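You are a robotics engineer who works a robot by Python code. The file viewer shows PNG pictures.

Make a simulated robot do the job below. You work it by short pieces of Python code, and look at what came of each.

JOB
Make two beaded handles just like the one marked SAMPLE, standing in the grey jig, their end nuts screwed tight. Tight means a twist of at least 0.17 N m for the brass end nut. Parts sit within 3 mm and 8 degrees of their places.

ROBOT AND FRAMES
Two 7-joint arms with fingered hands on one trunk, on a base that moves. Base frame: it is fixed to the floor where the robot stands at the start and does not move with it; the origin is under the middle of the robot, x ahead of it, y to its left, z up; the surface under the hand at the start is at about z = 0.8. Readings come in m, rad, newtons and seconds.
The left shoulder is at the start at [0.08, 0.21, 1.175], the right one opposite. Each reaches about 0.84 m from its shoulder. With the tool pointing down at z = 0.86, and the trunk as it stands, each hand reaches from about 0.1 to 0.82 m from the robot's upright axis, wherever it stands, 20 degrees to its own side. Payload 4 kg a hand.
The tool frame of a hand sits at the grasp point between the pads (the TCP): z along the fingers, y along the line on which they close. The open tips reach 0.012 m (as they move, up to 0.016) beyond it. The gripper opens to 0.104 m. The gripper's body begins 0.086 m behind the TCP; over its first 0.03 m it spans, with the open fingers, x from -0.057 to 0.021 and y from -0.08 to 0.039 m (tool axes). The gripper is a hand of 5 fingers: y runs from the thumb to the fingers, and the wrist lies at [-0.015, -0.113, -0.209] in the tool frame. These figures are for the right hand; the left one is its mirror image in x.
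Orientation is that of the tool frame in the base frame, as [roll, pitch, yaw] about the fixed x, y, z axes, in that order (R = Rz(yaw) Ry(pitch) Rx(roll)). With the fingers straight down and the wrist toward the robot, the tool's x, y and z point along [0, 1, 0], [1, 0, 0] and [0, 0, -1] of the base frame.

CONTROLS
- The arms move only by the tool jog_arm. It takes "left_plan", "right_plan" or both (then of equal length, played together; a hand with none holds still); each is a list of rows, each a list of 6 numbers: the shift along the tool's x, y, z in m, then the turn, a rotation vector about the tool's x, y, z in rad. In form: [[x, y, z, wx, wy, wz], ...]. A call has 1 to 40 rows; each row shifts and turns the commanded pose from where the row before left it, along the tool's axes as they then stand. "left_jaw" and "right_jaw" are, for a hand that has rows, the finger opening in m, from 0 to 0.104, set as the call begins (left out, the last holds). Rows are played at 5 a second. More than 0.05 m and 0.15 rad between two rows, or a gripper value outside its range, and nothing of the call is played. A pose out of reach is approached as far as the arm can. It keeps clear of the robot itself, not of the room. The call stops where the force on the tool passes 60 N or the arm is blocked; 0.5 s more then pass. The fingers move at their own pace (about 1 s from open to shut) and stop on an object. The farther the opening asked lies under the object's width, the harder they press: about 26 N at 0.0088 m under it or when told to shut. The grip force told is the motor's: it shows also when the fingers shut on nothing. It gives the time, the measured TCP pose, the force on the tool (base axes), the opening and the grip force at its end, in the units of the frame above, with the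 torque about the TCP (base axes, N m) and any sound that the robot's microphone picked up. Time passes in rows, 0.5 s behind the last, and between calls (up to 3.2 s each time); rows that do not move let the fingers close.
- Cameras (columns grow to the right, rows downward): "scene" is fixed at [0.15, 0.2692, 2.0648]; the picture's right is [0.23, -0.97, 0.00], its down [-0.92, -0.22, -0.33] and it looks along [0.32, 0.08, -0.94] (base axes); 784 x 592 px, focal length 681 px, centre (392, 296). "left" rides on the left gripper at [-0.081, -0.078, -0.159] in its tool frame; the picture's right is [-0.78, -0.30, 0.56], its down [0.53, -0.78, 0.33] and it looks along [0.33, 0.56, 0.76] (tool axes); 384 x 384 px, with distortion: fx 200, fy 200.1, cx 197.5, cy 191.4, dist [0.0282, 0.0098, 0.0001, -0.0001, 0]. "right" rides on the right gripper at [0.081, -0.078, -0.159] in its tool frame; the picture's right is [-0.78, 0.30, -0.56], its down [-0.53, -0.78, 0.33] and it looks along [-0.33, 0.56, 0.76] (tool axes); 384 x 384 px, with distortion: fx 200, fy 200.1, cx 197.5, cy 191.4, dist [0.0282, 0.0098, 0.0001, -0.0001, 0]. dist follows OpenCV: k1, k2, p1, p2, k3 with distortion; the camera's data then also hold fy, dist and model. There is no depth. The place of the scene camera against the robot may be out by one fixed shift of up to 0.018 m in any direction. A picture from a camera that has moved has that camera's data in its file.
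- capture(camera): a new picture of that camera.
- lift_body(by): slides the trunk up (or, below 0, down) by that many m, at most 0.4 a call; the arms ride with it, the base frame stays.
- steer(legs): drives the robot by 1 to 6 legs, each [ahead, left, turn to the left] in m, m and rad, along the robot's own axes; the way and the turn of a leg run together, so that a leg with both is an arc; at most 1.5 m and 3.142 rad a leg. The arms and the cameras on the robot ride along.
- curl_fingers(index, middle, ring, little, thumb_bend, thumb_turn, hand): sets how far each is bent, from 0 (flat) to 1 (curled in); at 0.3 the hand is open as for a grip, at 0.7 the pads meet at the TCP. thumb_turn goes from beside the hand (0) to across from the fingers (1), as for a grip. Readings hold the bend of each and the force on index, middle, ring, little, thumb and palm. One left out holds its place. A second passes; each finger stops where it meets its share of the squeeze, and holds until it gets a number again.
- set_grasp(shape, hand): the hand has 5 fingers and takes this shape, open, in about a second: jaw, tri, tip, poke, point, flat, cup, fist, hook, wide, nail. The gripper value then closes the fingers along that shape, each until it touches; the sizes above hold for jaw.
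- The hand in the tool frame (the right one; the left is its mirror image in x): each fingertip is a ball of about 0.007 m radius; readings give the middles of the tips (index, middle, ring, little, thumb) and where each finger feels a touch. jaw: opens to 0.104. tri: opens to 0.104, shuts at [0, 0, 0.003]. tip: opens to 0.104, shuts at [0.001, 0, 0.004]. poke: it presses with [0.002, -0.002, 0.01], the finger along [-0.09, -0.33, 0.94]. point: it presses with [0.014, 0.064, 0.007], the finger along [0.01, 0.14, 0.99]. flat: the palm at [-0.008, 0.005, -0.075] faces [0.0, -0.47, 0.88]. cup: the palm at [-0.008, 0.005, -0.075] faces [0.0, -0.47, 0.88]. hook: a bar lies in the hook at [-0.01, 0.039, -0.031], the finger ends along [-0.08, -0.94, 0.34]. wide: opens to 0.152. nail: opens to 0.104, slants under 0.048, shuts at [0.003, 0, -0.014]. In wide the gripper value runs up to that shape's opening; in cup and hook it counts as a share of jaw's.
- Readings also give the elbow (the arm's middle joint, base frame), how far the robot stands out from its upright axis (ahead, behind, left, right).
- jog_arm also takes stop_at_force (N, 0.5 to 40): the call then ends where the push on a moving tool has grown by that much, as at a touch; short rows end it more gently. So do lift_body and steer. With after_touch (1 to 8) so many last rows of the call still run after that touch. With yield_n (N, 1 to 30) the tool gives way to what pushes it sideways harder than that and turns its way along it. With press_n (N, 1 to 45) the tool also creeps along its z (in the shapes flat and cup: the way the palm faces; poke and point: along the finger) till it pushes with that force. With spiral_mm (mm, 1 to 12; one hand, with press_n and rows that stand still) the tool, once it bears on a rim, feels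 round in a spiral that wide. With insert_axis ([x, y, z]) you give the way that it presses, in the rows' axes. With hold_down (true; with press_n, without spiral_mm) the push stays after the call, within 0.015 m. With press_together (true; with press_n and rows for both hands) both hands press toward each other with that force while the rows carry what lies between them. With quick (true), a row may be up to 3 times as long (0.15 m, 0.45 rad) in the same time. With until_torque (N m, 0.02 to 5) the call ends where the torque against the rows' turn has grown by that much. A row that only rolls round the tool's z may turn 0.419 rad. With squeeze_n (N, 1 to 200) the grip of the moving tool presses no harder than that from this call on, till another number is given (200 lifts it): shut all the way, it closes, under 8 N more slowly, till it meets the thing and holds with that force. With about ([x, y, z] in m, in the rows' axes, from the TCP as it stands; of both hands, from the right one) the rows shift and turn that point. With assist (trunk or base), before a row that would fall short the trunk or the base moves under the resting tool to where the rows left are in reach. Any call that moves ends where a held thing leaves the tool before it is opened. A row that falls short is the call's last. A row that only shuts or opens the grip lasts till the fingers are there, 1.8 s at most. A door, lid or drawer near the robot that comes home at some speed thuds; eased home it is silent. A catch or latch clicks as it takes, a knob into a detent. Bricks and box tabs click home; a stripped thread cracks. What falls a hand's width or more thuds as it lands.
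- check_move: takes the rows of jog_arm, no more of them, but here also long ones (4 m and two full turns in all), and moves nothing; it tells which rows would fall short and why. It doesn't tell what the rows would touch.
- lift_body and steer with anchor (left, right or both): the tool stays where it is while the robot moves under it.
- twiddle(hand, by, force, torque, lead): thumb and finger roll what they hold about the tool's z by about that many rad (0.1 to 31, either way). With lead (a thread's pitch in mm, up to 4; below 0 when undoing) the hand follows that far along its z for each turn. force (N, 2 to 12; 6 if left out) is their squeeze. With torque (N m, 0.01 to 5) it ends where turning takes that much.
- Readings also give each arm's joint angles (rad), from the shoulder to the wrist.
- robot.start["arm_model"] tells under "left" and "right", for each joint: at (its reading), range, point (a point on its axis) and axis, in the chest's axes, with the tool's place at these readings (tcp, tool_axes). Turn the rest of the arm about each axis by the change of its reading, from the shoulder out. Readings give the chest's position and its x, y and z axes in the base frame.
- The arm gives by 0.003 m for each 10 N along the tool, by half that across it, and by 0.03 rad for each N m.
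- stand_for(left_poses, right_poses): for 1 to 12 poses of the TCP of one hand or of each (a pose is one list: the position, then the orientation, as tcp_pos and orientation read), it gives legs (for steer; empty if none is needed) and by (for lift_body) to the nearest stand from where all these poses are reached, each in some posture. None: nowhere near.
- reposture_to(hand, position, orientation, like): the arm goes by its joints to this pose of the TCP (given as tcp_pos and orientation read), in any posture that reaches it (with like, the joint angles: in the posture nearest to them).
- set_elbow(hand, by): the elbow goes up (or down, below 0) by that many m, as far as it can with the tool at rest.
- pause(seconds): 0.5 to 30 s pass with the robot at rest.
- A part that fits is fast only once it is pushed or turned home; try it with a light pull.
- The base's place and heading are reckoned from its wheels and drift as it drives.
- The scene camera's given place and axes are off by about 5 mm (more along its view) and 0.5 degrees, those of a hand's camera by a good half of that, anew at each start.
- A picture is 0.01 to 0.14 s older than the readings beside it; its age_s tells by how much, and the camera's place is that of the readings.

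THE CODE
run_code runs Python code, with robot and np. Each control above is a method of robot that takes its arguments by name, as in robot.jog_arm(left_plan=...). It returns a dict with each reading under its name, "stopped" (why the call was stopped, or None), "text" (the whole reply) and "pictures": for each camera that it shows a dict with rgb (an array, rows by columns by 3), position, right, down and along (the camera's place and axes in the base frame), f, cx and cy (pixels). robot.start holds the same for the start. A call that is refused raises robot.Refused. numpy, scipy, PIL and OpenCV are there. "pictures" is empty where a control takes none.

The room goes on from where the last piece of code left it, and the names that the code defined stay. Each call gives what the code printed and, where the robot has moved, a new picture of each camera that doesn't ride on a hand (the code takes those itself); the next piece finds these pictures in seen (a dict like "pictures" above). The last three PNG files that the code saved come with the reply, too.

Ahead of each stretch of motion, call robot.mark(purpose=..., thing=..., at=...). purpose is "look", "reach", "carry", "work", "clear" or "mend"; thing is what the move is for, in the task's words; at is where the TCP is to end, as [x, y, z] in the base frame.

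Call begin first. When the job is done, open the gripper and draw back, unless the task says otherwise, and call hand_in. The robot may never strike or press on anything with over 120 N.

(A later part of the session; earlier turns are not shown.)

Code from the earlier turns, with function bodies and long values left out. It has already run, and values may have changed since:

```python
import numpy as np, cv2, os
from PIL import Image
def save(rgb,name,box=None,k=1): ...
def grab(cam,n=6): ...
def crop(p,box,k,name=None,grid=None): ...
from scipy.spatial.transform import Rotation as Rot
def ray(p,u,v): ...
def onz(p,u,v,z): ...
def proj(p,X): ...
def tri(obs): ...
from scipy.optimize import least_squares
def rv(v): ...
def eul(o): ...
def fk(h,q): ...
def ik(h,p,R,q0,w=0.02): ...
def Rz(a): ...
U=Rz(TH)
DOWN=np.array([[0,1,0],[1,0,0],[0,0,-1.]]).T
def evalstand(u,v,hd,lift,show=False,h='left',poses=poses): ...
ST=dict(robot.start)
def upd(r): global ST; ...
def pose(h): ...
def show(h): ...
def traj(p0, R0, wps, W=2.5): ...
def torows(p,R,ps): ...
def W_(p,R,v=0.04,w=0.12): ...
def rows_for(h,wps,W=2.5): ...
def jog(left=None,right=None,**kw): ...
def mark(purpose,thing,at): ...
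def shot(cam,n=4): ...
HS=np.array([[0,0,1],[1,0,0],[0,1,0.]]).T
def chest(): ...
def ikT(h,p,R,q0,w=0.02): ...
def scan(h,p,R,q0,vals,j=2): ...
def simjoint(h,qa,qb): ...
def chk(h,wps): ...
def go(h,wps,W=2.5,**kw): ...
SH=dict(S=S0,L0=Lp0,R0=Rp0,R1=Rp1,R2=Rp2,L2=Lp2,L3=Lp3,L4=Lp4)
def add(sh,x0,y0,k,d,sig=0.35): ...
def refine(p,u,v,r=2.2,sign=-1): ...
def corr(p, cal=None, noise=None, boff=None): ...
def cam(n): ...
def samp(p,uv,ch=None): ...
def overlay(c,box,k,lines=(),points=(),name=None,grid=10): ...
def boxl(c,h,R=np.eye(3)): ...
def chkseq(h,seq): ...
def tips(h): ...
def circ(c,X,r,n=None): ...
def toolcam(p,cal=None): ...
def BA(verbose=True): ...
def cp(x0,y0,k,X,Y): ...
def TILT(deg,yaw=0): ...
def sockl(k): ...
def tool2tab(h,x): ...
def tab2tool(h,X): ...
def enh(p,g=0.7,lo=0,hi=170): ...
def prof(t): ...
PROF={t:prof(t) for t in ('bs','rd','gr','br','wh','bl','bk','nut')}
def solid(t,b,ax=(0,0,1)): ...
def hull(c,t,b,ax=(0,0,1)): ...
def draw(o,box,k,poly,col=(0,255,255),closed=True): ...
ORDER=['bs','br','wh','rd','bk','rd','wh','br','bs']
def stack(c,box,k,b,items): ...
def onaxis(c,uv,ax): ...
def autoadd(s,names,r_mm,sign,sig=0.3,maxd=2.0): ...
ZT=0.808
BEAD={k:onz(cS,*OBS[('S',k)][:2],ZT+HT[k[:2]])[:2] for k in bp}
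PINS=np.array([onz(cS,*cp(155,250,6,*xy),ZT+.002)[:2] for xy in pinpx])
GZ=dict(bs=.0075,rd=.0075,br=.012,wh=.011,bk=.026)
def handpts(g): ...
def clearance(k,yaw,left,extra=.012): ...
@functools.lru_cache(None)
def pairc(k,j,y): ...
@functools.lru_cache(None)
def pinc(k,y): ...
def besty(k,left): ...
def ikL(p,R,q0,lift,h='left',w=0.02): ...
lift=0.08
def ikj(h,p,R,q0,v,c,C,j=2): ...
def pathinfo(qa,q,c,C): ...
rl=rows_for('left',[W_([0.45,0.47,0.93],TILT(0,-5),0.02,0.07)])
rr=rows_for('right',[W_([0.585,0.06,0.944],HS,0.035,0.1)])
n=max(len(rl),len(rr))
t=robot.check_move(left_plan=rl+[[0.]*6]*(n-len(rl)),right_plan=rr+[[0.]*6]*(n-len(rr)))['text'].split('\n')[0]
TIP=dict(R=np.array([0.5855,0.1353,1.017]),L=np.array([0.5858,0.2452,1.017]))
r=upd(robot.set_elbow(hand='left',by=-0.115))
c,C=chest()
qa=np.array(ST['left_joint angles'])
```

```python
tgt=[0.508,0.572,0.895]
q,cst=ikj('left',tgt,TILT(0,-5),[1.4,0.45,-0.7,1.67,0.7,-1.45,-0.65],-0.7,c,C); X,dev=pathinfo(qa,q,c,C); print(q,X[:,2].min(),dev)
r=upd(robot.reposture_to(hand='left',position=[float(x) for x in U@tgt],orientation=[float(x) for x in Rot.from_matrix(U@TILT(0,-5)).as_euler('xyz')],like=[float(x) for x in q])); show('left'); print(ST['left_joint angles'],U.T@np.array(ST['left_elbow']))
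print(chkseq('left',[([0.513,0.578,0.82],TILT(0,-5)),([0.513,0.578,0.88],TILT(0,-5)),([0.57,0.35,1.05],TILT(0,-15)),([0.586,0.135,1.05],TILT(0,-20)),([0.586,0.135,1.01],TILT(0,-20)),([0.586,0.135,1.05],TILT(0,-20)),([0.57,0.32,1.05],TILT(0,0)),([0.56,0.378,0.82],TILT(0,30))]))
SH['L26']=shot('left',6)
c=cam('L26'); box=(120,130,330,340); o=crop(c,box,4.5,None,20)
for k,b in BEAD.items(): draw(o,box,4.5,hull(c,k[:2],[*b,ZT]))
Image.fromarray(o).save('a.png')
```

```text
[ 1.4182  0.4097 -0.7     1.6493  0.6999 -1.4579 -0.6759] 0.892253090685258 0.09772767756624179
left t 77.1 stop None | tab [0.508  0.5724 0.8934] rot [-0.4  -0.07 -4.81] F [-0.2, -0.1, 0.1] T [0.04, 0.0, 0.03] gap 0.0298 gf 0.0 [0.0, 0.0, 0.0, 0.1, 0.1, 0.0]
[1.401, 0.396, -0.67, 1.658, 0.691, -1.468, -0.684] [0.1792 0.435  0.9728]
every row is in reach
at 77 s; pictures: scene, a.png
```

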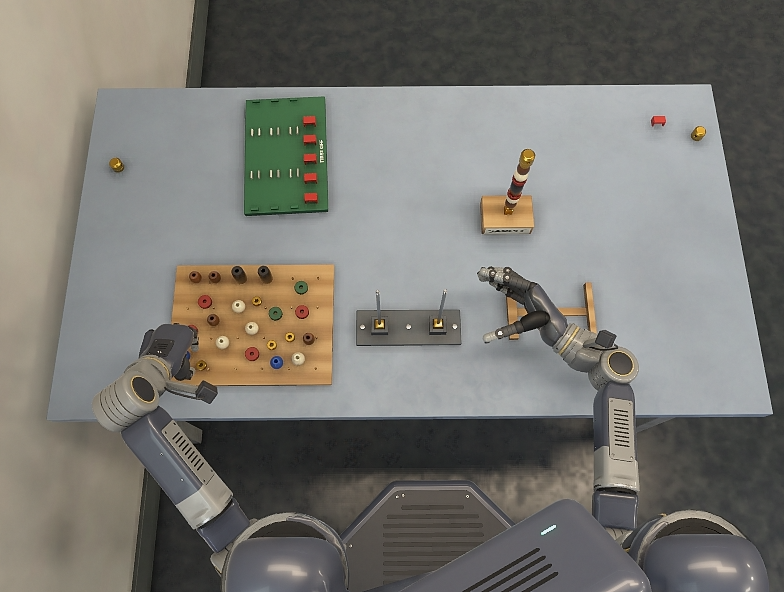

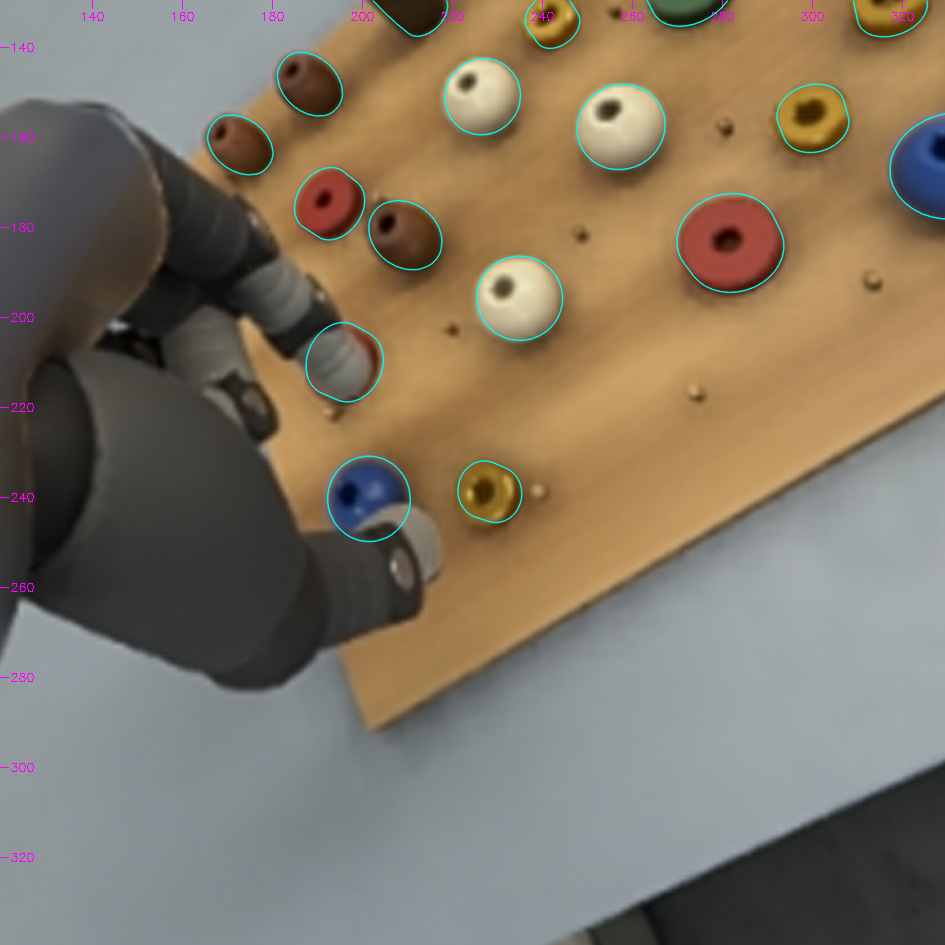

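```python
RH=0.004
def resample(P,n=60):
    P=np.vstack([P,P[:1]]).astype(float); s=np.r_[0,np.cumsum(np.linalg.norm(np.diff(P,axis=0),axis=1))]; t=np.linspace(0,s[-1],n,endpoint=False)
    Q=np.c_[np.interp(t,s,P[:,0]),np.interp(t,s,P[:,1])]; d=np.roll(Q,-1,0)-np.roll(Q,1,0); N=np.c_[d[:,1],-d[:,0]]; N/=np.linalg.norm(N,axis=1,keepdims=True)
    if ((Q-Q.mean(0))*N).sum()<0: N=-N
    return Q,N
def beadness(rgb,t):
    R_,G_,B_=[rgb[...,i] for i in range(3)]; s=R_+G_+B_+30; sg=lambda x:1/(1+np.exp(-np.clip(x,-30,30)))
    if t=='rd': return sg(((R_-G_)/s-0.13)/0.025)
    if t=='br': return sg(((R_-G_)/s-0.05)/0.015)*sg((330-s)/25)
    if t=='wh': return sg((s-400)/30)*sg(((R_-B_)/s-0.015)/0.008)*sg((0.06-(R_-G_)/s)/0.008)
    if t in('bs','nut'): return sg(((G_-B_)/s-0.13)/0.02)
    if t=='bk': return sg((230-s)/20)
def holering(c,t,b,ax=(0,0,1)):
    ax=np.array(ax,float)/np.linalg.norm(ax); return proj(c,circ(c,np.array(b)+ax*PROF[t][-1,0],RH,ax)[:-1])
def shiftfit(c,Q,N,t,hole=False,rng=4.0,w=None):
    def sc(d):
        a=samp(c,Q[None]+d[:,None]-0.8*N); b=samp(c,Q[None]+d[:,None]+0.8*N)
        if hole: g=np.clip((b.sum(-1)-a.sum(-1))/(b.sum(-1)+a.sum(-1)+30),0,None)
        else:
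            a2=samp(c,Q[None]+d[:,None]-1.4*N); g=np.sqrt(np.linalg.norm(a-b,axis=-1)+1)*beadness(a2,t)*(1-0.7*beadness(samp(c,Q[None]+d[:,None]+1.4*N),t))
        return (g*(1 if w is None else w)).mean(1)
    best=np.zeros(2)
    for r_,st in((rng,0.5),(0.6,0.1)):
        g=np.arange(-r_,r_+1e-6,st); D=best+np.stack(np.meshgrid(g,g),-1).reshape(-1,2); s=sc(D); best=D[s.argmax()]
    return best,s.max()
def fitbead(c,t,b,ax=(0,0,1),rng=4.0):
    # returns foot place by the silhouette, and by the top hole (each at the height assumed)
    b=np.array(b,float); ax=np.array(ax,float); h=PROF[t][-1,0]
    d,s=shiftfit(c,*resample(hull(c,t,b,ax)),t,rng=rng); m=b+ax*h/2; bs_=onz(c,*(proj(c,m)[0]+d),m[2])-ax*h/2
    if t=='nut': return bs_,bs_
    d2,s2=shiftfit(c,*resample(holering(c,t,bs_,ax),30),t,True,rng=3.0); m=bs_+ax*h; bh=onz(c,*(proj(c,m)[0]+d2),m[2])-ax*h
    return bs_,bh
def view(c,t,b,bh=None,ax=(0,0,1),half=22,k=8,extra=()):
    u,v=np.round(proj(c,np.array(b)+[0,0,PROF[t][-1,0]/2])[0]).astype(int); box=(u-half,v-half,u+half,v+half); o=crop(c,box,k)
    draw(o,box,k,hull(c,t,b,ax)); 
    if t!='nut': draw(o,box,k,holering(c,t,b if bh is None else bh,ax),(255,0,255))
    for e in extra: draw(o,box,k,proj(c,e),(0,255,0),False)
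    return o
c=cam('L26'); ims=[]
for k in ('bs4','bs3','rd4','wh3','br3','wh2'):
    a,bh=fitbead(c,k[:2],[*BEAD[k],ZT]); print(k,np.round((a[:2]-BEAD[k])*1000,1),np.round((bh[:2]-BEAD[k])*1000,1)); ims.append(view(c,k[:2],a,bh,half=16))
u,v=np.round(proj(c,[*BEAD['bs4'],ZT+.004])[0]).astype(int); u2,v2=np.round(proj(c,[*BEAD['bs3'],ZT+.004])[0]).astype(int)
ims+= [crop(c,(u-16,v-16,u+16,v+16),8),crop(c,(u2-16,v2-16,u2+16,v2+16),8)]
Image.fromarray(np.vstack([np.hstack(ims[:4]),np.hstack(ims[4:])])).save('a.png')
```

```text
bs4 [-0.  -0.8] [-0.7  0.1]
bs3 [-0.9  0.6] [-0.4  0.4]
rd4 [-0.9  0.3] [-1.6  0.3]
wh3 [0.8 1. ] [-0.4  0.4]
br3 [1.  0.9] [-0.7  0.4]
wh2 [ 0.8 -0.2] [-0.3  0.1]
at 77 s; pictures: a.png
```

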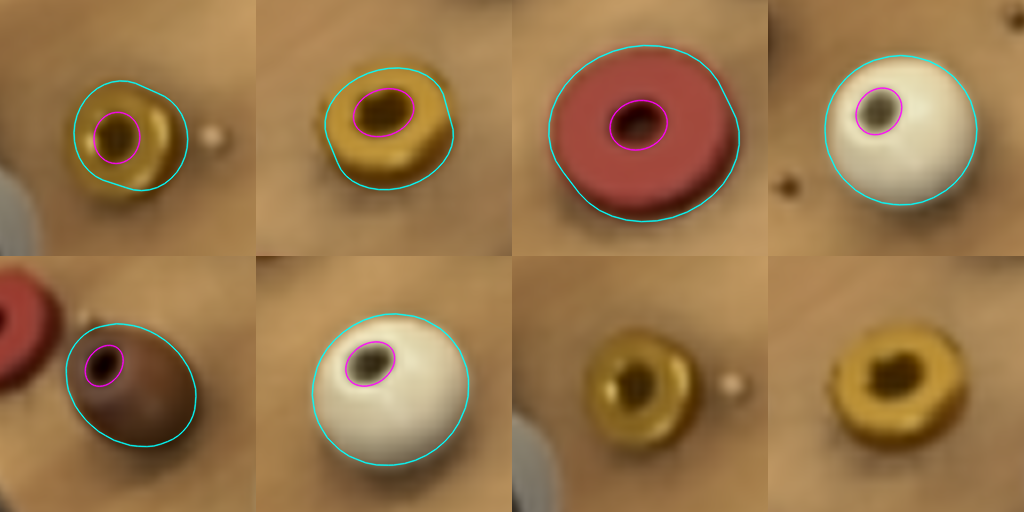

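```python
RH=0.0035; PROF['bs'][:,1]=0.0085
for k in BEAD: BEAD[k]=BEAD[k]+[-0.0004,0.0002]
b=BEAD['bs4']; Rg=TILT(0,-5)
mark('reach','brass bead',[*b,0.82])
r=go('left',[W_([*b,0.85],Rg,0.025),W_([*b,0.828],Rg,0.012)],W=2)
SH['L27']=shot('left',4); c=cam('L27'); a,bh=fitbead(c,'bs',[*b,ZT]); print(a,bh,'tips',tips('left')[[0,4]])
r=go('left',[W_([*bh[:2],0.815],Rg,0.003)],W=1,stop_at_force=2.5)
print(r['left_fingertips'],r.get('left_touch'),tips('left')[[0,4]])
SH['L28']=shot('left',4); c2=cam('L28'); a2,bh2=fitbead(c2,'bs',[*b,ZT]); print(a2,bh2)
Image.fromarray(np.hstack([view(c,'bs',a,bh,half=32,k=7),view(c2,'bs',a2,bh2,half=32,k=7)])).save('a.png')
```

```text
left t 78.7 stop None | tab [0.514  0.5797 0.8291] rot [ 0.23 -0.04 -4.87] F [-0.3, -0.3, -1.2] T [0.01, -0.02, 0.01] gap 0.0298 gf 0.0 [0.0, 0.1, 0.1, 0.1, 0.0, 0.1]
[0.5064 0.5754 0.808 ] [0.5073 0.5746 0.808 ] tips [[0.535  0.5783 0.8248]
 [0.4923 0.5815 0.8266]]
left t 80.5 stop stopped in row 7 (left hand): the force on the tool changed by as much as was asked; the commanded pose now lies on the row's line, as far along as the tool got | tab [0.5076 0.5745 0.8203] rot [ 0.17 -0.04 -5.39] F [-0.3, 1.1, 0.5] T [0.04, 0.01, -0.01] gap 0.0298 gf 0.0 [0.0, 0.0, 0.0, 0.0, 0.0, 0.1]
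[[0.0004, 0.021, 0.0043], [0.0093, -0.0037, -0.0475], [0.025, -0.0071, -0.056], [0.0358, -0.0082, -0.062], [-0.0001, -0.0218, 0.0025]] None [[0.5286 0.5729 0.816 ]
 [0.4859 0.5764 0.8178]]
[0.5125 0.5722 0.808 ] [0.5181 0.5739 0.808 ]
at 80 s; pictures: scene, a.png
```

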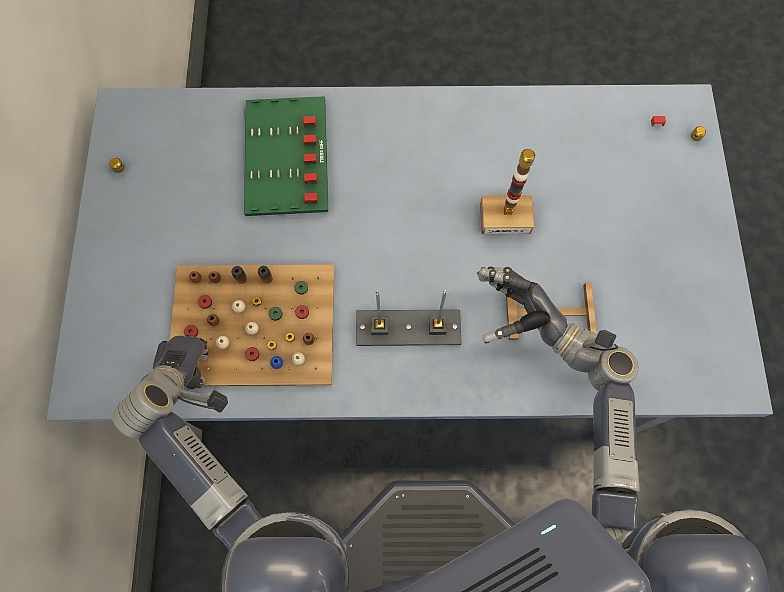

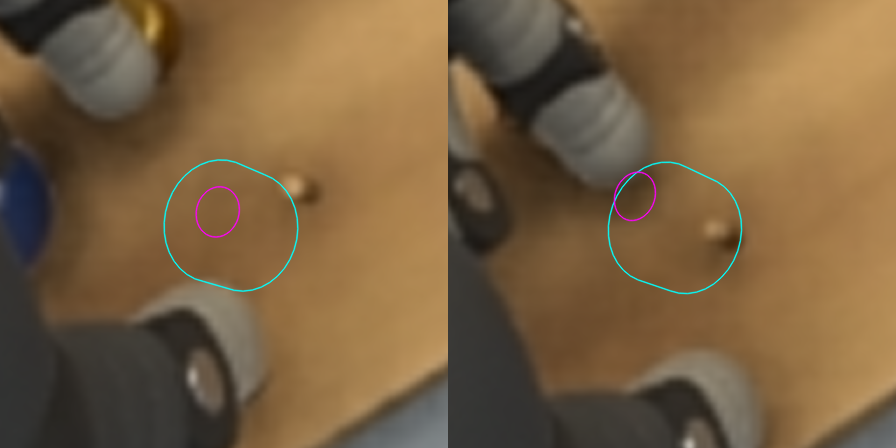

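```python
SH['R28']=shot('right',6); SH['S28']=shot('scene',6)
ims=[]
for s in('L27','L28'):
    c=cam(s); box=(140,100,330,290); o=crop(c,box,3.6,None,20)
    for k,b in BEAD.items(): draw(o,box,3.6,hull(c,k[:2],[*b,ZT]))
    ims.append(o)
Image.fromarray(np.hstack(ims)).save('a.png')
Image.fromarray(np.hstack([crop(SH[s],(80,250,170,340),7,None,10) for s in('R25','R28')])).save('b.png')
```

```text
at 80 s; pictures: a.png, b.png
```

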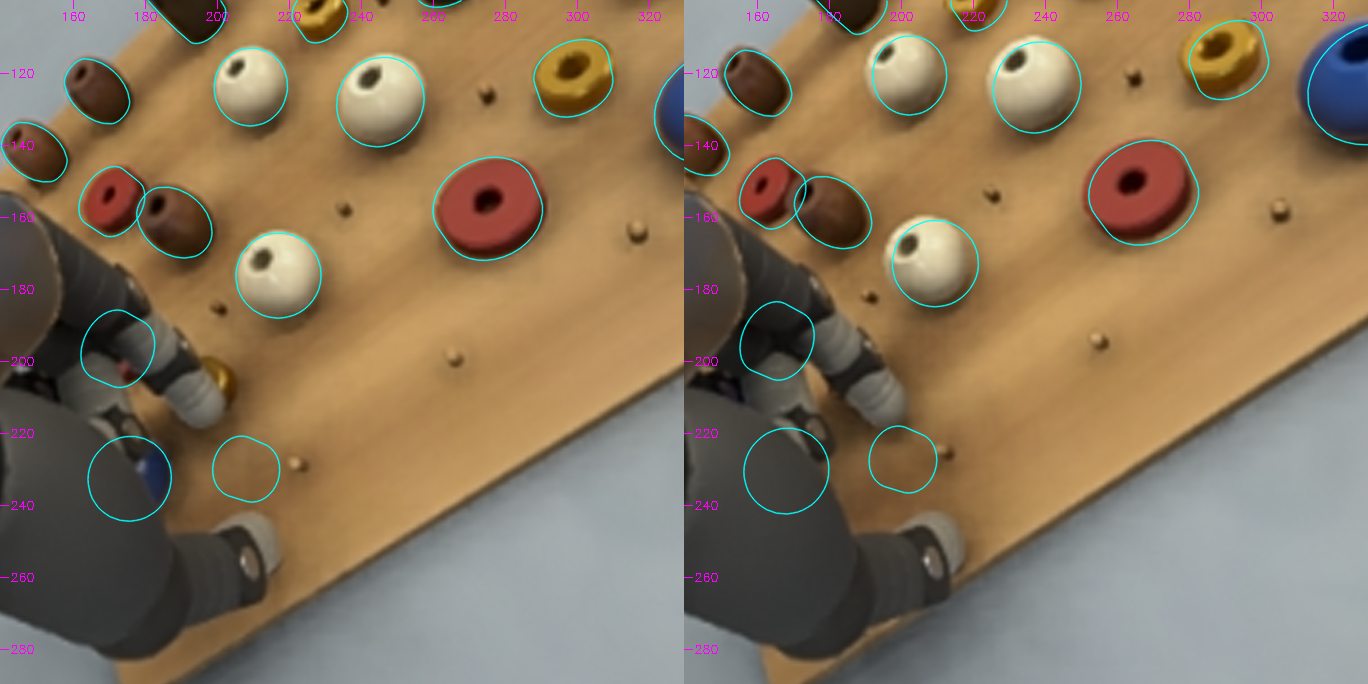

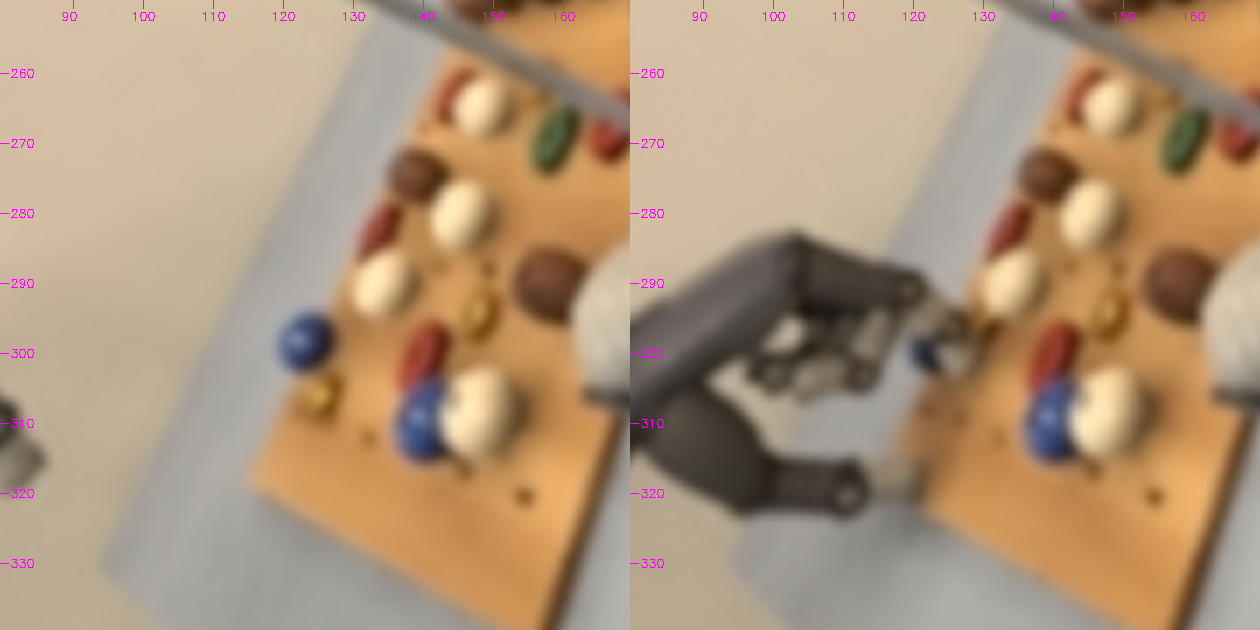

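```python
c=cam('L27'); g=onz(c,197.3,205.8,ZT+.004); print(g, onz(cam('R28'),130.3,295.3,ZT+.004))
a,_=fitbead(c,'bs',[*g[:2],ZT],rng=3); print(a)
BEAD['bs4']=g[:2]
print([(y,[round(x*1000) if not isinstance(x,str) else x for x in clearance('bs4',y,BEAD)]) for y in range(-30,31,10)])
Image.fromarray(view(c,'bs',[*g[:2],ZT],half=20,k=10)).save('a.png')
```

```text
[0.5442 0.5777 0.812 ] [0.545  0.5871 0.812 ]
[0.543  0.5778 0.808 ]
[(-30, [1, 'bl1', -3]), (-20, [5, 'br3', -2]), (-10, [6, 'br3', 1]), (0, [7, 'rd3', 4]), (10, [3, 'rd3', 8]), (20, [0, 'rd3', 8]), (30, [-2, 'rd3', 9])]
at 80 s; pictures: a.png
```

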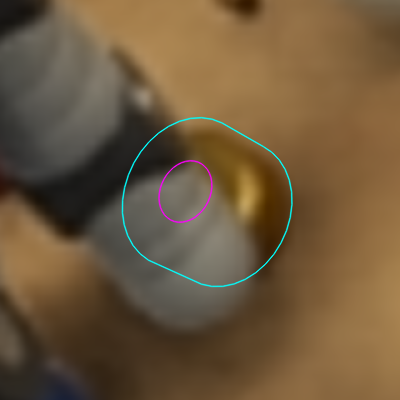

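```python
ZT=0.809; b=BEAD['bs4']=np.array([0.543,0.578]); Rg=TILT(0,0)
mark('mend','brass bead that has moved',[*b,0.82])
r=go('left',[W_([0.507,0.575,0.842],TILT(0,-5),0.012),W_([*b,0.842],Rg,0.015),W_([*b,0.834],Rg,0.008)],W=1.5)
SH['L29']=shot('left',4); c=cam('L29'); a,bh=fitbead(c,'bs',[*b,ZT]); print(a,bh,'tips',tips('left')[[0,4]])
Image.fromarray(view(c,'bs',a,bh,half=40,k=6)).save('a.png')
```

```text
left t 82.2 stop None | tab [0.544  0.578  0.8349] rot [ 0.    0.38 -0.11] F [-0.3, 1.3, 1.3] T [0.01, -0.01, 0.02] gap 0.0298 gf 0.1 [0.1, 0.0, 0.0, 0.0, 0.1, 0.0]
[0.5433 0.5781 0.809 ] [0.5429 0.5776 0.809 ] tips [[0.5649 0.5783 0.8305]
 [0.5221 0.5779 0.8325]]
at 82 s; pictures: scene, a.png
```

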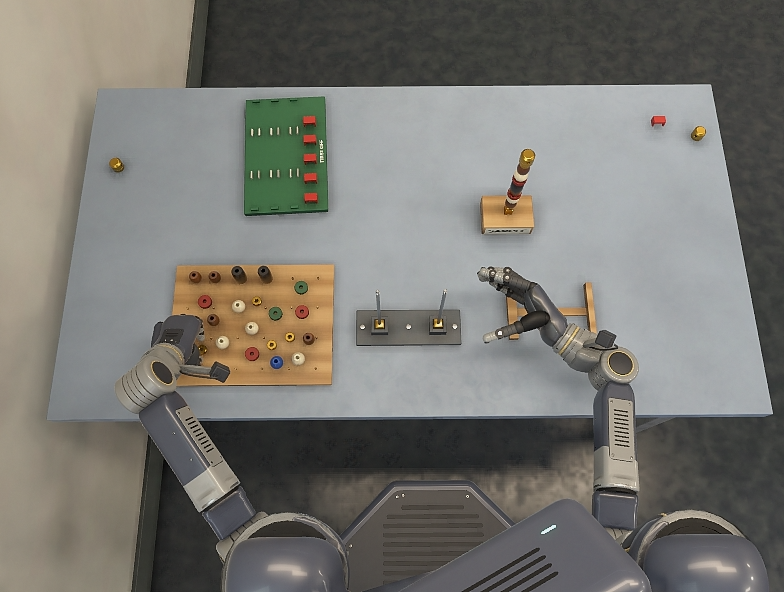

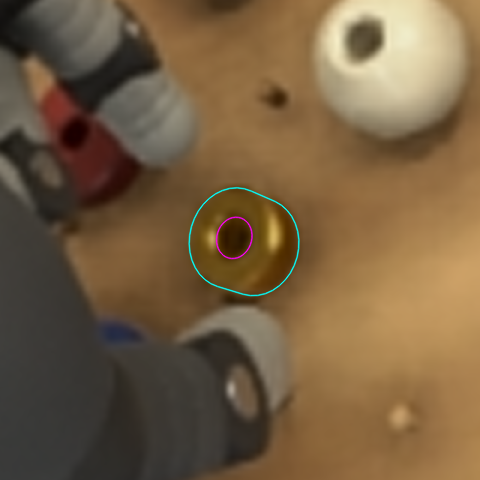

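```python
def GR(yaw,pitch=-3): return Rz(np.radians(yaw))@rv([0,np.radians(pitch),0])@DOWN
Rg=GR(0); b=bh[:2]
r=go('left',[W_([b[0]+0.0003,b[1],0.826],Rg,0.005,0.03),W_([b[0]+0.0003,b[1],0.816],Rg,0.003)],W=1,stop_at_force=2.5)
r=jog(left=[[0.]*6]*3,left_jaw=0.0,squeeze_n=6,press_n=2); print(r['left_fingertips'],r.get('left_touch'),tips('left')[[0,4]])
SH['L30']=shot('left',4); c=cam('L30'); a,bh=fitbead(c,'bs',[*b,ZT]); print(a,bh,tab2tool('left',bh))
Image.fromarray(view(c,'bs',a,bh,half=30,k=8)).save('a.png')
```

```text
left t 83.9 stop stopped in row 6 (left hand): the force on the tool changed by as much as was asked; the commanded pose now lies on the row's line, as far along as the tool got | tab [0.543  0.5785 0.8211] rot [-0.22 -3.01  0.35] F [-0.4, 0.5, -0.5] T [-0.02, 0.01, 0.0] gap 0.0299 gf 0.0 [0.1, 0.0, 0.0, 0.0, 0.0, 0.1]
left t 85.9 stop None | tab [0.5434 0.5771 0.822 ] rot [-0.22 -3.19  0.18] F [0.2, -0.6, 2.5] T [-0.02, -0.01, 0.0] gap 0.0145 gf 5.0 [5.0, 0.1, 0.1, 0.0, 4.3, 0.0]
[[-0.001, 0.0125, 0.0042], [0.0089, -0.0028, -0.056], [0.025, -0.0074, -0.0631], [0.0359, -0.0066, -0.0685], [0.0002, -0.0153, 0.0022]] [[-0.0001, 0.008, 0.0059], None, None, None, [0.001, -0.0091, 0.0045]] [[0.5561 0.5761 0.8185]
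 [0.5283 0.5772 0.819 ]]
[0.5443 0.5736 0.809 ] [0.5414 0.5758 0.809 ] [-0.0012 -0.0027  0.0129]
at 86 s; pictures: scene, a.png
```

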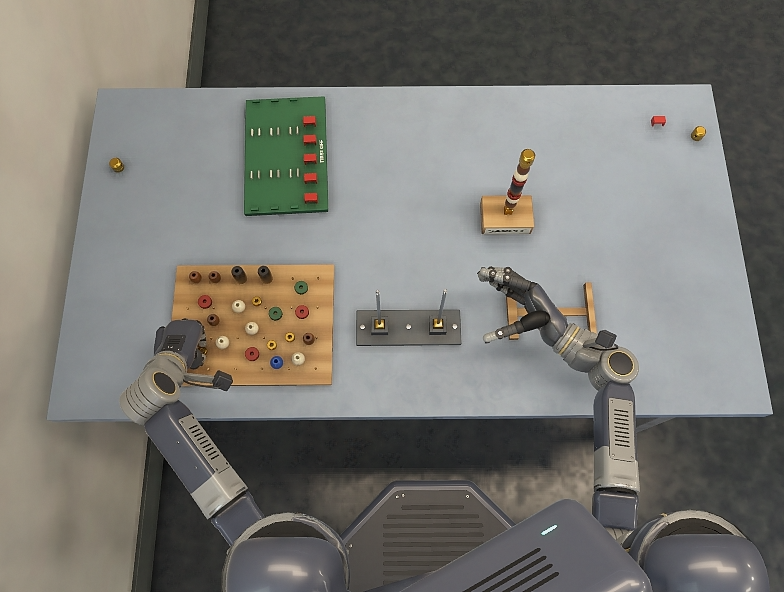

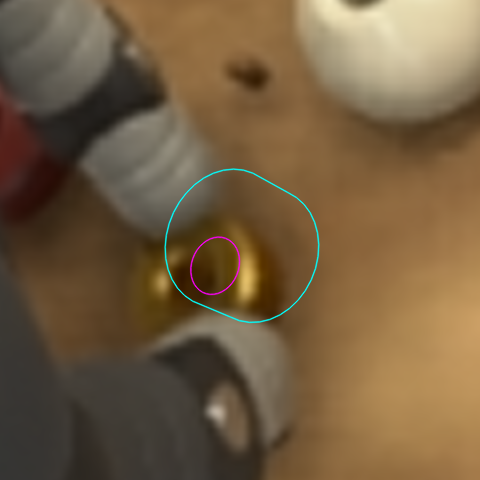

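```python
mark('carry','brass bead to the right rod',[0.5855,0.135,1.015])
p=tool2tab('left',[0,0,0])
r=go('left',[W_(p+[0,0,0.013],Rg,0.006)],W=1.5); print(r['left_fingertips'],r.get('left_touch'))
SH['L31']=shot('left',6)
Image.fromarray(np.hstack([crop(SH[s],(180,208,225,253),12,None,5) for s in('L30','L31')])).save('a.png')
```

```text
left t 87.2 stop stopped in row 4 (left hand): the held thing left the tool; the commanded pose is now the measured one | tab [0.5427 0.5773 0.8301] rot [ 0.35 -3.01  0.22] F [-1.0, 0.2, 1.0] T [0.03, -0.03, 0.01] gap 0.0005 gf 0.0 [0.0, 0.0, 0.0, 0.1, 0.1, 0.1]
[[-0.0009, 0.0061, 0.0034], [0.009, -0.0029, -0.0474], [0.026, -0.0067, -0.0547], [0.037, -0.0087, -0.0621], [0.0001, -0.0091, 0.0025]] None
at 87 s; pictures: scene, a.png
```

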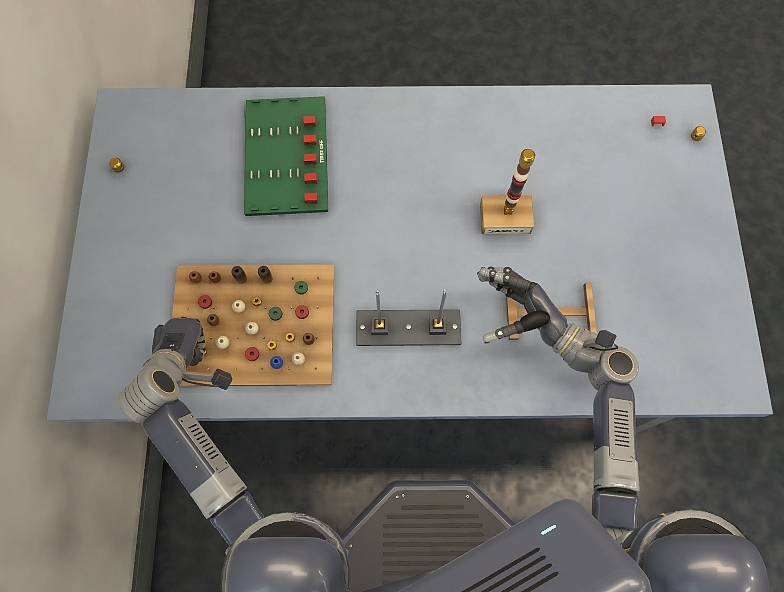

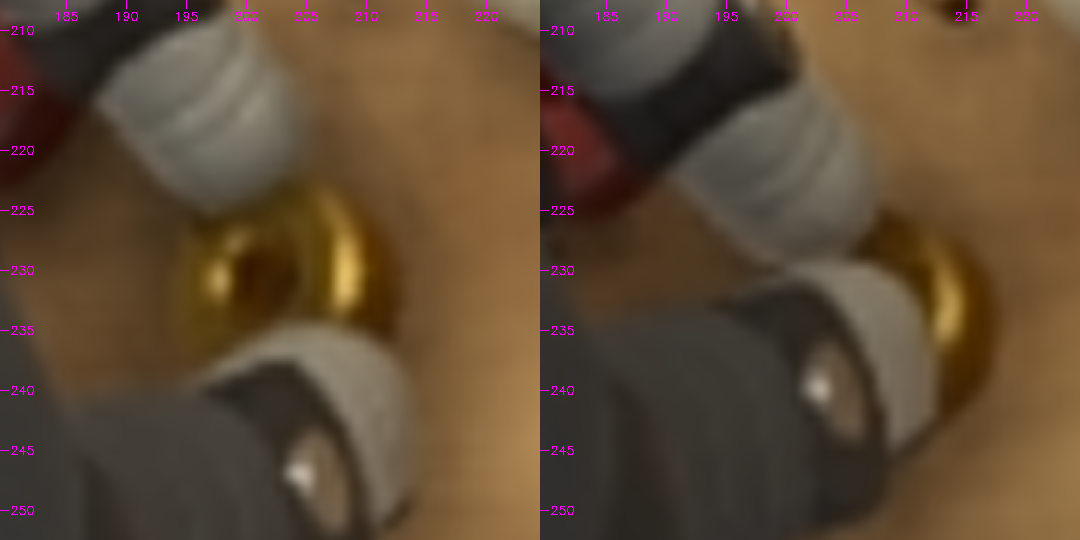

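```python
mark('mend','brass bead that slipped from the pinch',[0.543,0.578,0.815])
r=go('left',[W_([0.543,0.578,0.86],GR(0,0),0.015)],W=1.5)
r=upd(robot.set_grasp(shape='nail',hand='left')); print(r['left_fingertips'])
r=go('left',[W_([0.543,0.578,0.845],GR(0,0),0.004)],W=1.5,left_jaw=0.027); print(r['left_fingertips'],r['left_bend'])
SH['L32']=shot('left',6); SH['R32']=shot('right',8)
c=cam('L32'); T5=tips('left')
a=overlay(c,(130,180,260,290),6,[circ(c,t,0.0065) for t in T5[[0,4]]]+[circ(c,np.array([0.543,0.578,ZT+.0085]),.0035,[0,0,1])])
b=crop(SH['R32'],(65,255,160,335),8,None,10)
Image.fromarray(np.hstack([a[:640],b])).save('a.png')
```

```text
left t 88.5 stop None | tab [0.5437 0.5779 0.8589] rot [ 0.11 -0.15  0.17] F [-0.1, 0.0, -0.3] T [0.03, -0.03, -0.01] gap 0.0 gf 6.5 [0.0, 0.0, 0.0, 0.0, 0.1, 0.0]
[[-0.0003, 0.054, 0.0035], [0.0088, -0.0032, -0.0467], [0.0245, -0.0054, -0.0566], [0.0363, -0.0069, -0.0638], [-0.0003, -0.0566, 0.0015]]
left t 91.3 stop None | tab [0.5439 0.5783 0.8466] rot [-0.34  0.26 -0.17] F [0.5, -0.2, -0.1] T [0.02, 0.02, -0.03] gap 0.0288 gf 1.4 [0.1, 0.0, 0.0, 0.1, 0.1, 0.0]
[[-0.0022, 0.0201, -0.0138], [0.0091, -0.0036, -0.0466], [0.0255, -0.0075, -0.0548], [0.0365, -0.0082, -0.0625], [-0.0003, -0.0238, -0.0147]] [0.71, 0.93, 0.95, 0.96, 0.5, 1.0]
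at 91 s; pictures: scene, a.png
```

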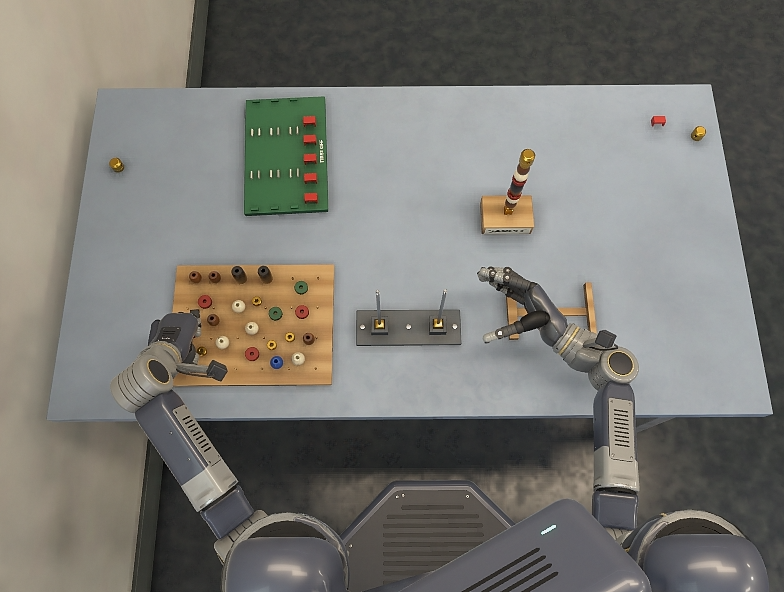

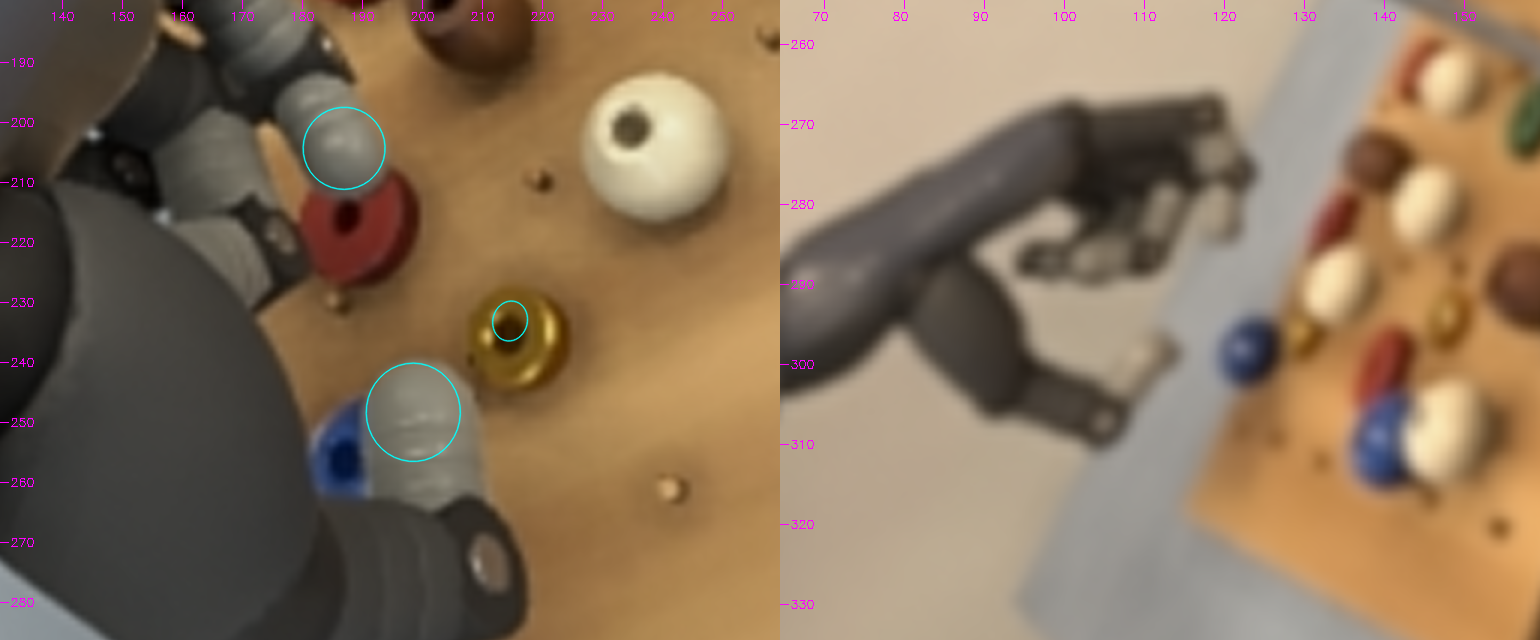

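```python
cL,cR=cam('L32'),cam('R32')
def onx(c,uv,x):
    o,d=ray(c,*uv); o2=tab2tool('left',o); d2=tab2tool('left',o+d)-o2; return o2+d2*(x-o2[0])/d2[0]
for nm,xy,x in (('idxDIP',(458,170),-.009),('idxPIP',(428,108),-.01),('thIP',(324,421),-.009),('thMCP',(225,385),0),('midDIP',(370,257),.002),('midlow',(392,255),.009),('midPIPish',(402,195),.009),('idxtip',(440,222),-.002),('thtip',(378,353),0),('ringlow',(345,275),.025)):
    print(nm,onx(cR,cp(65,255,8,*xy),x))
for nm,xy,x in (('idxDIP',(325,45),-.009),('thIP',(489,565),-.009),('midDIP',(280,235),.002)): print('L',nm,onx(cL,cp(130,180,6,*xy),x))
uv=refine(SH['L32'],*cp(130,180,6,509,334),3.2); g=onz(cL,*uv,ZT+.008); print(uv,g); BEAD['bs4']=g[:2]
```

```text
idxDIP [-0.009   0.0372 -0.0199]
idxPIP [-0.01    0.0517 -0.0407]
thIP [-0.009  -0.0462 -0.0217]
thMCP [ 0.     -0.0463 -0.0552]
midDIP [ 0.002   0.0024 -0.0316]
midlow [ 0.009   0.0059 -0.0233]
midPIPish [ 0.009   0.0245 -0.0303]
idxtip [-0.002   0.0204 -0.0154]
thtip [ 0.     -0.0232 -0.0135]
ringlow [ 0.025  -0.0043 -0.0319]
L idxDIP [-0.009   0.0329 -0.0218]
L thIP [-0.009  -0.0484 -0.0239]
L midDIP [ 0.002   0.0013 -0.0318]
(np.float64(214.39618972424594), np.float64(235.47721805065285)) [0.5408 0.5793 0.817 ]
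at 91 s; pictures: none, as the robot has not moved
```

```python
def handpts(g,shape='tip'):
    a=g/2+.007; P=[]
    def seg(p,q,r0,r1,n=5):
        for t in np.linspace(0,1,n): P.append([*(np.array(p)*(1-t)+np.array(q)*t),r0*(1-t)+r1*t])
    if shape=='tip':
        seg([0,a,.003],[0,a+.012,-.011],.007,.008); seg([0,a+.012,-.011],[0,.046,-.033],.008,.009); seg([0,.046,-.033],[-.006,.03,-.08],.009,.01)
        seg([0,-a,.003],[0,-a-.012,-.018],.008,.009); seg([0,-a-.012,-.018],[0,-.048,-.047],.009,.012); seg([0,-.048,-.047],[0,-.035,-.08],.014,.022); o=[0,0,.003]
    else:
        seg([-.002,a-.001,-.014],[-.002,a+.014,-.0205],.007,.008); seg([-.002,a+.014,-.0205],[-.004,.052,-.04],.008,.009); seg([-.004,.052,-.04],[-.006,.03,-.08],.009,.01)
        seg([0,-a-.002,-.0145],[0,-a-.025,-.022],.0075,.009); seg([0,-a-.025,-.022],[0,-.046,-.055],.009,.012); o=[-.0012,-.0016,-.014]
    for x,zz in ((.009,-.0315),(.026,-.039),(.041,-.046)): seg([x,.024,zz-.004],[x,.001,zz],.009,.0085); seg([x,.001,zz],[x,-.005,zz-.015],.008,.007)
    P=np.array(P); P[:,:3]-=o; return P
SHP=dict(bs='nail',rd='tip',br='tip',wh='tip',bk='tip')
def clearance(k,yaw,left,extra=.011,shape=None):
    t=k[:2]; H=handpts(2*PROF[t][:,1].max()+extra,shape or SHP[t]); R=TILT(0,yaw); X=H[:,:3]@R.T+[*BEAD[k],ZT+GZ[t]]; best=(1,None)
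    for j in left:
        if j==k: continue
        d=np.hypot(*(X[:,:2]-BEAD[j]).T); P=PROF[j[:2]]; zz=np.linspace(0,P[-1,0],8); rr=np.interp(zz,P[:,0],P[:,1])
        m=(np.hypot(np.clip(d[:,None]-rr,0,None),X[:,2:3]-ZT-zz)-H[:,3:4]).min()
        if m<best[0]: best=(m,j)
    pin=min((np.hypot(np.hypot(*(X[:,:2]-p).T),X[:,2]-ZT-.003)-H[:,3]-.0015).min() for p in PINS)
    return best[0],best[1],pin
GZ['bs']=GZ['rd']=.007
print([(y,[round(x*1000) if not isinstance(x,str) else x for x in clearance('bs4',y,BEAD)]) for y in range(-15,21,5)])
def makeplan(types,left,YS=range(-40,51,5)):
    memo={}
    def pc(k,j,y):
        if (k,j,y) not in memo: memo[k,j,y]=clearance(k,y,[j])[0] if j else clearance(k,y,[])[2]+.003
        return memo[k,j,y]
    def besty(k,left): return max((-np.exp(-c/.004)-abs(y-5)*0.0015,y,c) for y in YS for c in [min(pc(k,j,y) for j in list(left-{k})+[None])])
    beam=[(0,(),frozenset(left))]
    for t in types:
        nb={}
        for s,seq,left in beam:
            for k in left:
                if k[:2]==t:
                    sc,y,c=besty(k,left); key=left-{k}
                    if key not in nb or nb[key][0]<s+sc: nb[key]=(s+sc,seq+((k,y,round(c*1000)),),key)
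        beam=sorted(nb.values(),key=lambda x:-x[0])[:60]
    return beam[0][1]
PLAN=makeplan((ORDER*2)[1:],set(BEAD)-{'bs4'}); print(PLAN)
```

```text
[(-15, [-3, 'br3', 0]), (-10, [-2, 'br3', 2]), (-5, [0, 'br3', 4]), (0, [3, 'br3', 6]), (5, [1, 'rd3', 5]), (10, [-1, 'rd3', 3]), (15, [-3, 'rd3', 1]), (20, [-5, 'rd3', 0])]
(('br2', 20, 16), ('wh4', 45, 9), ('rd3', 40, 17), ('bk1', 5, 19), ('rd1', -25, 17), ('wh3', -20, 17), ('br1', 5, 33), ('bs2', 10, 7), ('bs3', -25, 4), ('br4', -10, 15), ('wh2', -30, 9), ('rd4', 0, 14), ('bk2', 5, 20), ('rd2', -35, 13), ('wh1', 5, 22), ('br3', 50, 15), ('bs1', -5, 17))
at 91 s; pictures: none, as the robot has not moved
```

```python
b=BEAD['bs4']; Rg=GR(1,0); t0=np.r_[b,0]-Rg@[-.0012,-.0016,0]
r=go('left',[W_([t0[0],t0[1],0.825],Rg,0.015),W_([t0[0],t0[1],0.808],Rg,0.008)],W=1.5)
r=jog(left=[[0.]*6]*3,press_n=3); print(r['left_fingertips'],r.get('left_touch'))
SH['L33']=shot('left',4)
r=jog(left=[[0.]*6]*3,left_jaw=0.0,squeeze_n=5,press_n=3); print(r['left_fingertips'],r.get('left_touch'))
SH['L34']=shot('left',4)
mark('carry','brass bead to the right rod',[0.5855,0.135,1.0])
p=tool2tab('left',[0,0,0])
r=go('left',[W_(p+[0,0,0.018],Rg,0.008)],W=1); print(r['left_fingertips'],r.get('left_touch'))
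SH['L35']=shot('left',6)
Image.fromarray(np.hstack([crop(SH[s],(168,198,223,258),9,None,10) for s in('L33','L34','L35')])).save('a.png')
```

```text
left t 92.8 stop None | tab [0.542  0.5804 0.8078] rot [ 0.17 -0.03  0.57] F [0.3, -0.1, 0.3] T [0.01, -0.01, -0.01] gap 0.0284 gf 0.1 [0.1, 0.0, 0.0, 0.1, 0.1, 0.1]
left t 93.8 stop None | tab [0.5414 0.5807 0.8046] rot [ 0.17 -0.03  0.57] F [-1.2, 0.0, -0.2] T [-0.06, -0.03, -0.02] gap 0.0284 gf 0.0 [0.1, 0.0, 0.0, 0.0, 0.1, 0.0]
[[-0.0021, 0.0213, -0.0138], [0.0091, -0.0036, -0.0466], [0.0255, -0.0075, -0.0548], [0.0365, -0.0082, -0.0625], [-0.0032, -0.0216, -0.0146]] None
left t 95.6 stop None | tab [0.5403 0.5813 0.804 ] rot [ 0.17 -0.09  0.86] F [-0.4, -0.1, 2.3] T [0.01, -0.05, -0.03] gap 0.0125 gf 5.1 [6.5, 0.0, 0.0, 0.1, 7.9, 0.0]
[[-0.0022, 0.013, -0.0122], [0.0089, -0.0034, -0.0552], [0.025, -0.0071, -0.0618], [0.0354, -0.0077, -0.067], [-0.0031, -0.0145, -0.0158]] [[-0.0018, 0.0075, -0.009], None, None, None, [-0.001, -0.0102, -0.0104]]
left t 96.8 stop None | tab [0.5417 0.5814 0.8207] rot [0.06 0.15 1.09] F [-0.3, 0.3, -0.3] T [-0.02, -0.03, -0.01] gap 0.0116 gf 2.5 [3.6, 0.0, 0.0, 0.0, 3.7, 0.0]
[[-0.0022, 0.013, -0.0122], [0.0099, -0.0029, -0.054], [0.0248, -0.0062, -0.0617], [0.0372, -0.0072, -0.0677], [-0.0031, -0.0145, -0.0158]] [[-0.0016, 0.0081, -0.0096], None, None, None, [-0.0009, -0.0099, -0.0089]]
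at 97 s; pictures: scene, a.png
```

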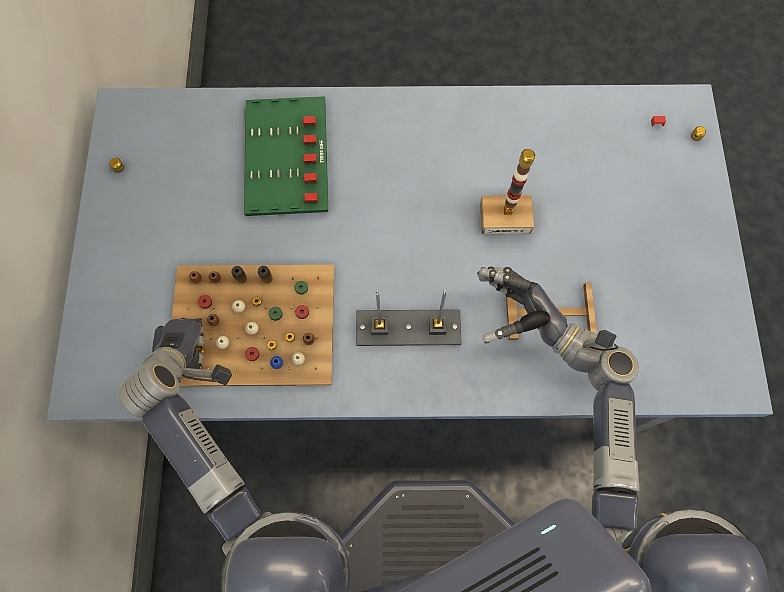

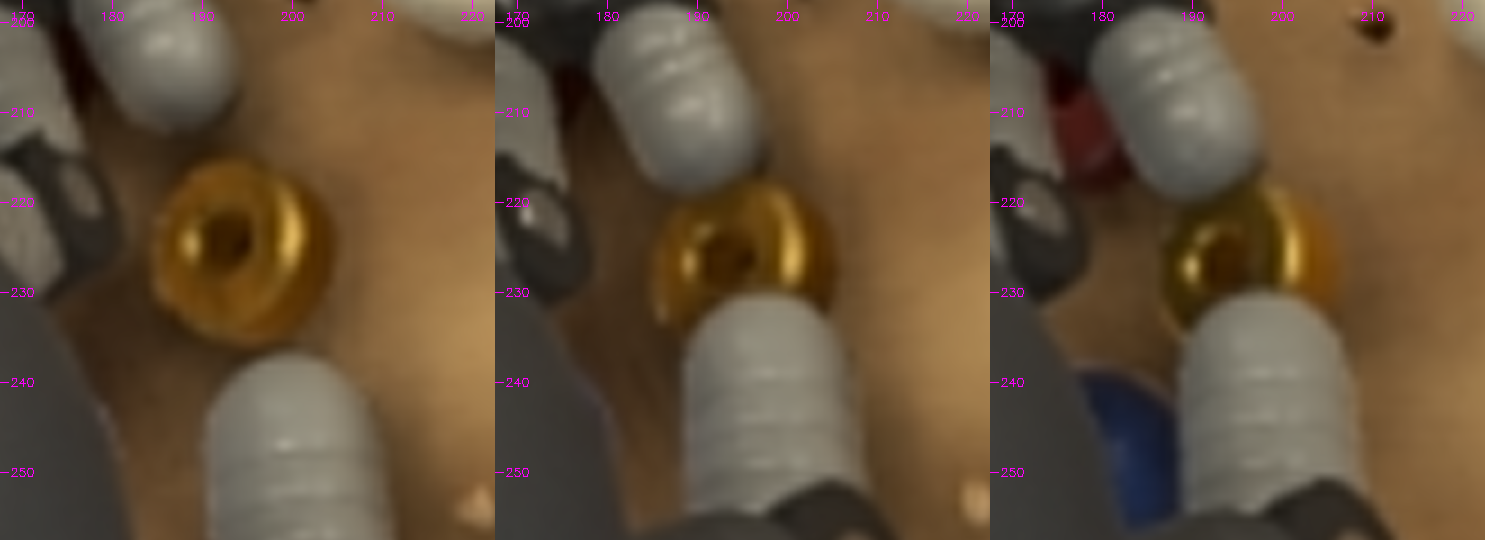

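```python
c=cam('L35'); uv=refine(SH['L35'],*cp(168,198,9,1226-990,262),3.0); print(uv)
def onzt(c,uv,zt):
    o,d=ray(c,*uv); o2=tab2tool('left',o); d2=tab2tool('left',o+d)-o2; return o2+d2*(zt-o2[2])/d2[2]
for zt in(-0.013,-0.0145): print(onzt(c,uv,zt))
bx=onzt(c,uv,-0.014)+[0,0,.0085]
Rp_=GR(-20,0); t0=TIP['R']+[0,0,.006]-Rp_@bx; print(bx,t0)
r=go('left',[W_([0.545,0.57,0.87],Rg,0.025),W_([0.56,0.36,1.04],GR(-10,0),0.04),W_([t0[0],t0[1],1.04],Rp_,0.04),W_(t0,Rp_,0.012)])
print(ST['left_joint angles'],r.get('left_touch'))
SH['L36']=shot('left',6); SH['R36']=shot('right',8)
def rodl(k,n=0.06): return np.linspace(TIP[k],TIP[k]-[0,0,n],6)
B=tool2tab('left',bx); print(B-TIP['R'])
Image.fromarray(np.hstack([view(cam('L36'),'bs',B,half=30,k=10,extra=[rodl('R')]),view(cam('R36'),'bs',B,half=30,k=10,extra=[rodl('R')])])).save('a.png')
```

```text
(np.float64(193.57421298101363), np.float64(227.20144892316202))
[-0.0012 -0.0042 -0.013 ]
[-0.002  -0.005  -0.0145]
[-0.0017 -0.0047 -0.0055] [0.5905 0.1353 1.0175]
left t 101.0 stop None | tab [0.5881 0.134  1.0172] rot [  0.04  -0.1  -20.05] F [0.2, -0.2, 0.0] T [0.04, 0.01, 0.01] gap 0.0122 gf 2.7 [3.1, 0.0, 0.0, 0.0, 3.2, 0.0]
[0.211, 0.799, -0.876, 1.789, 0.377, -1.663, 0.51] [[-0.0007, 0.0078, -0.0077], None, None, None, [0.0005, -0.0096, -0.0081]]
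[-0.0025 -0.0013  0.0057]
at 101 s; pictures: scene, a.png
```

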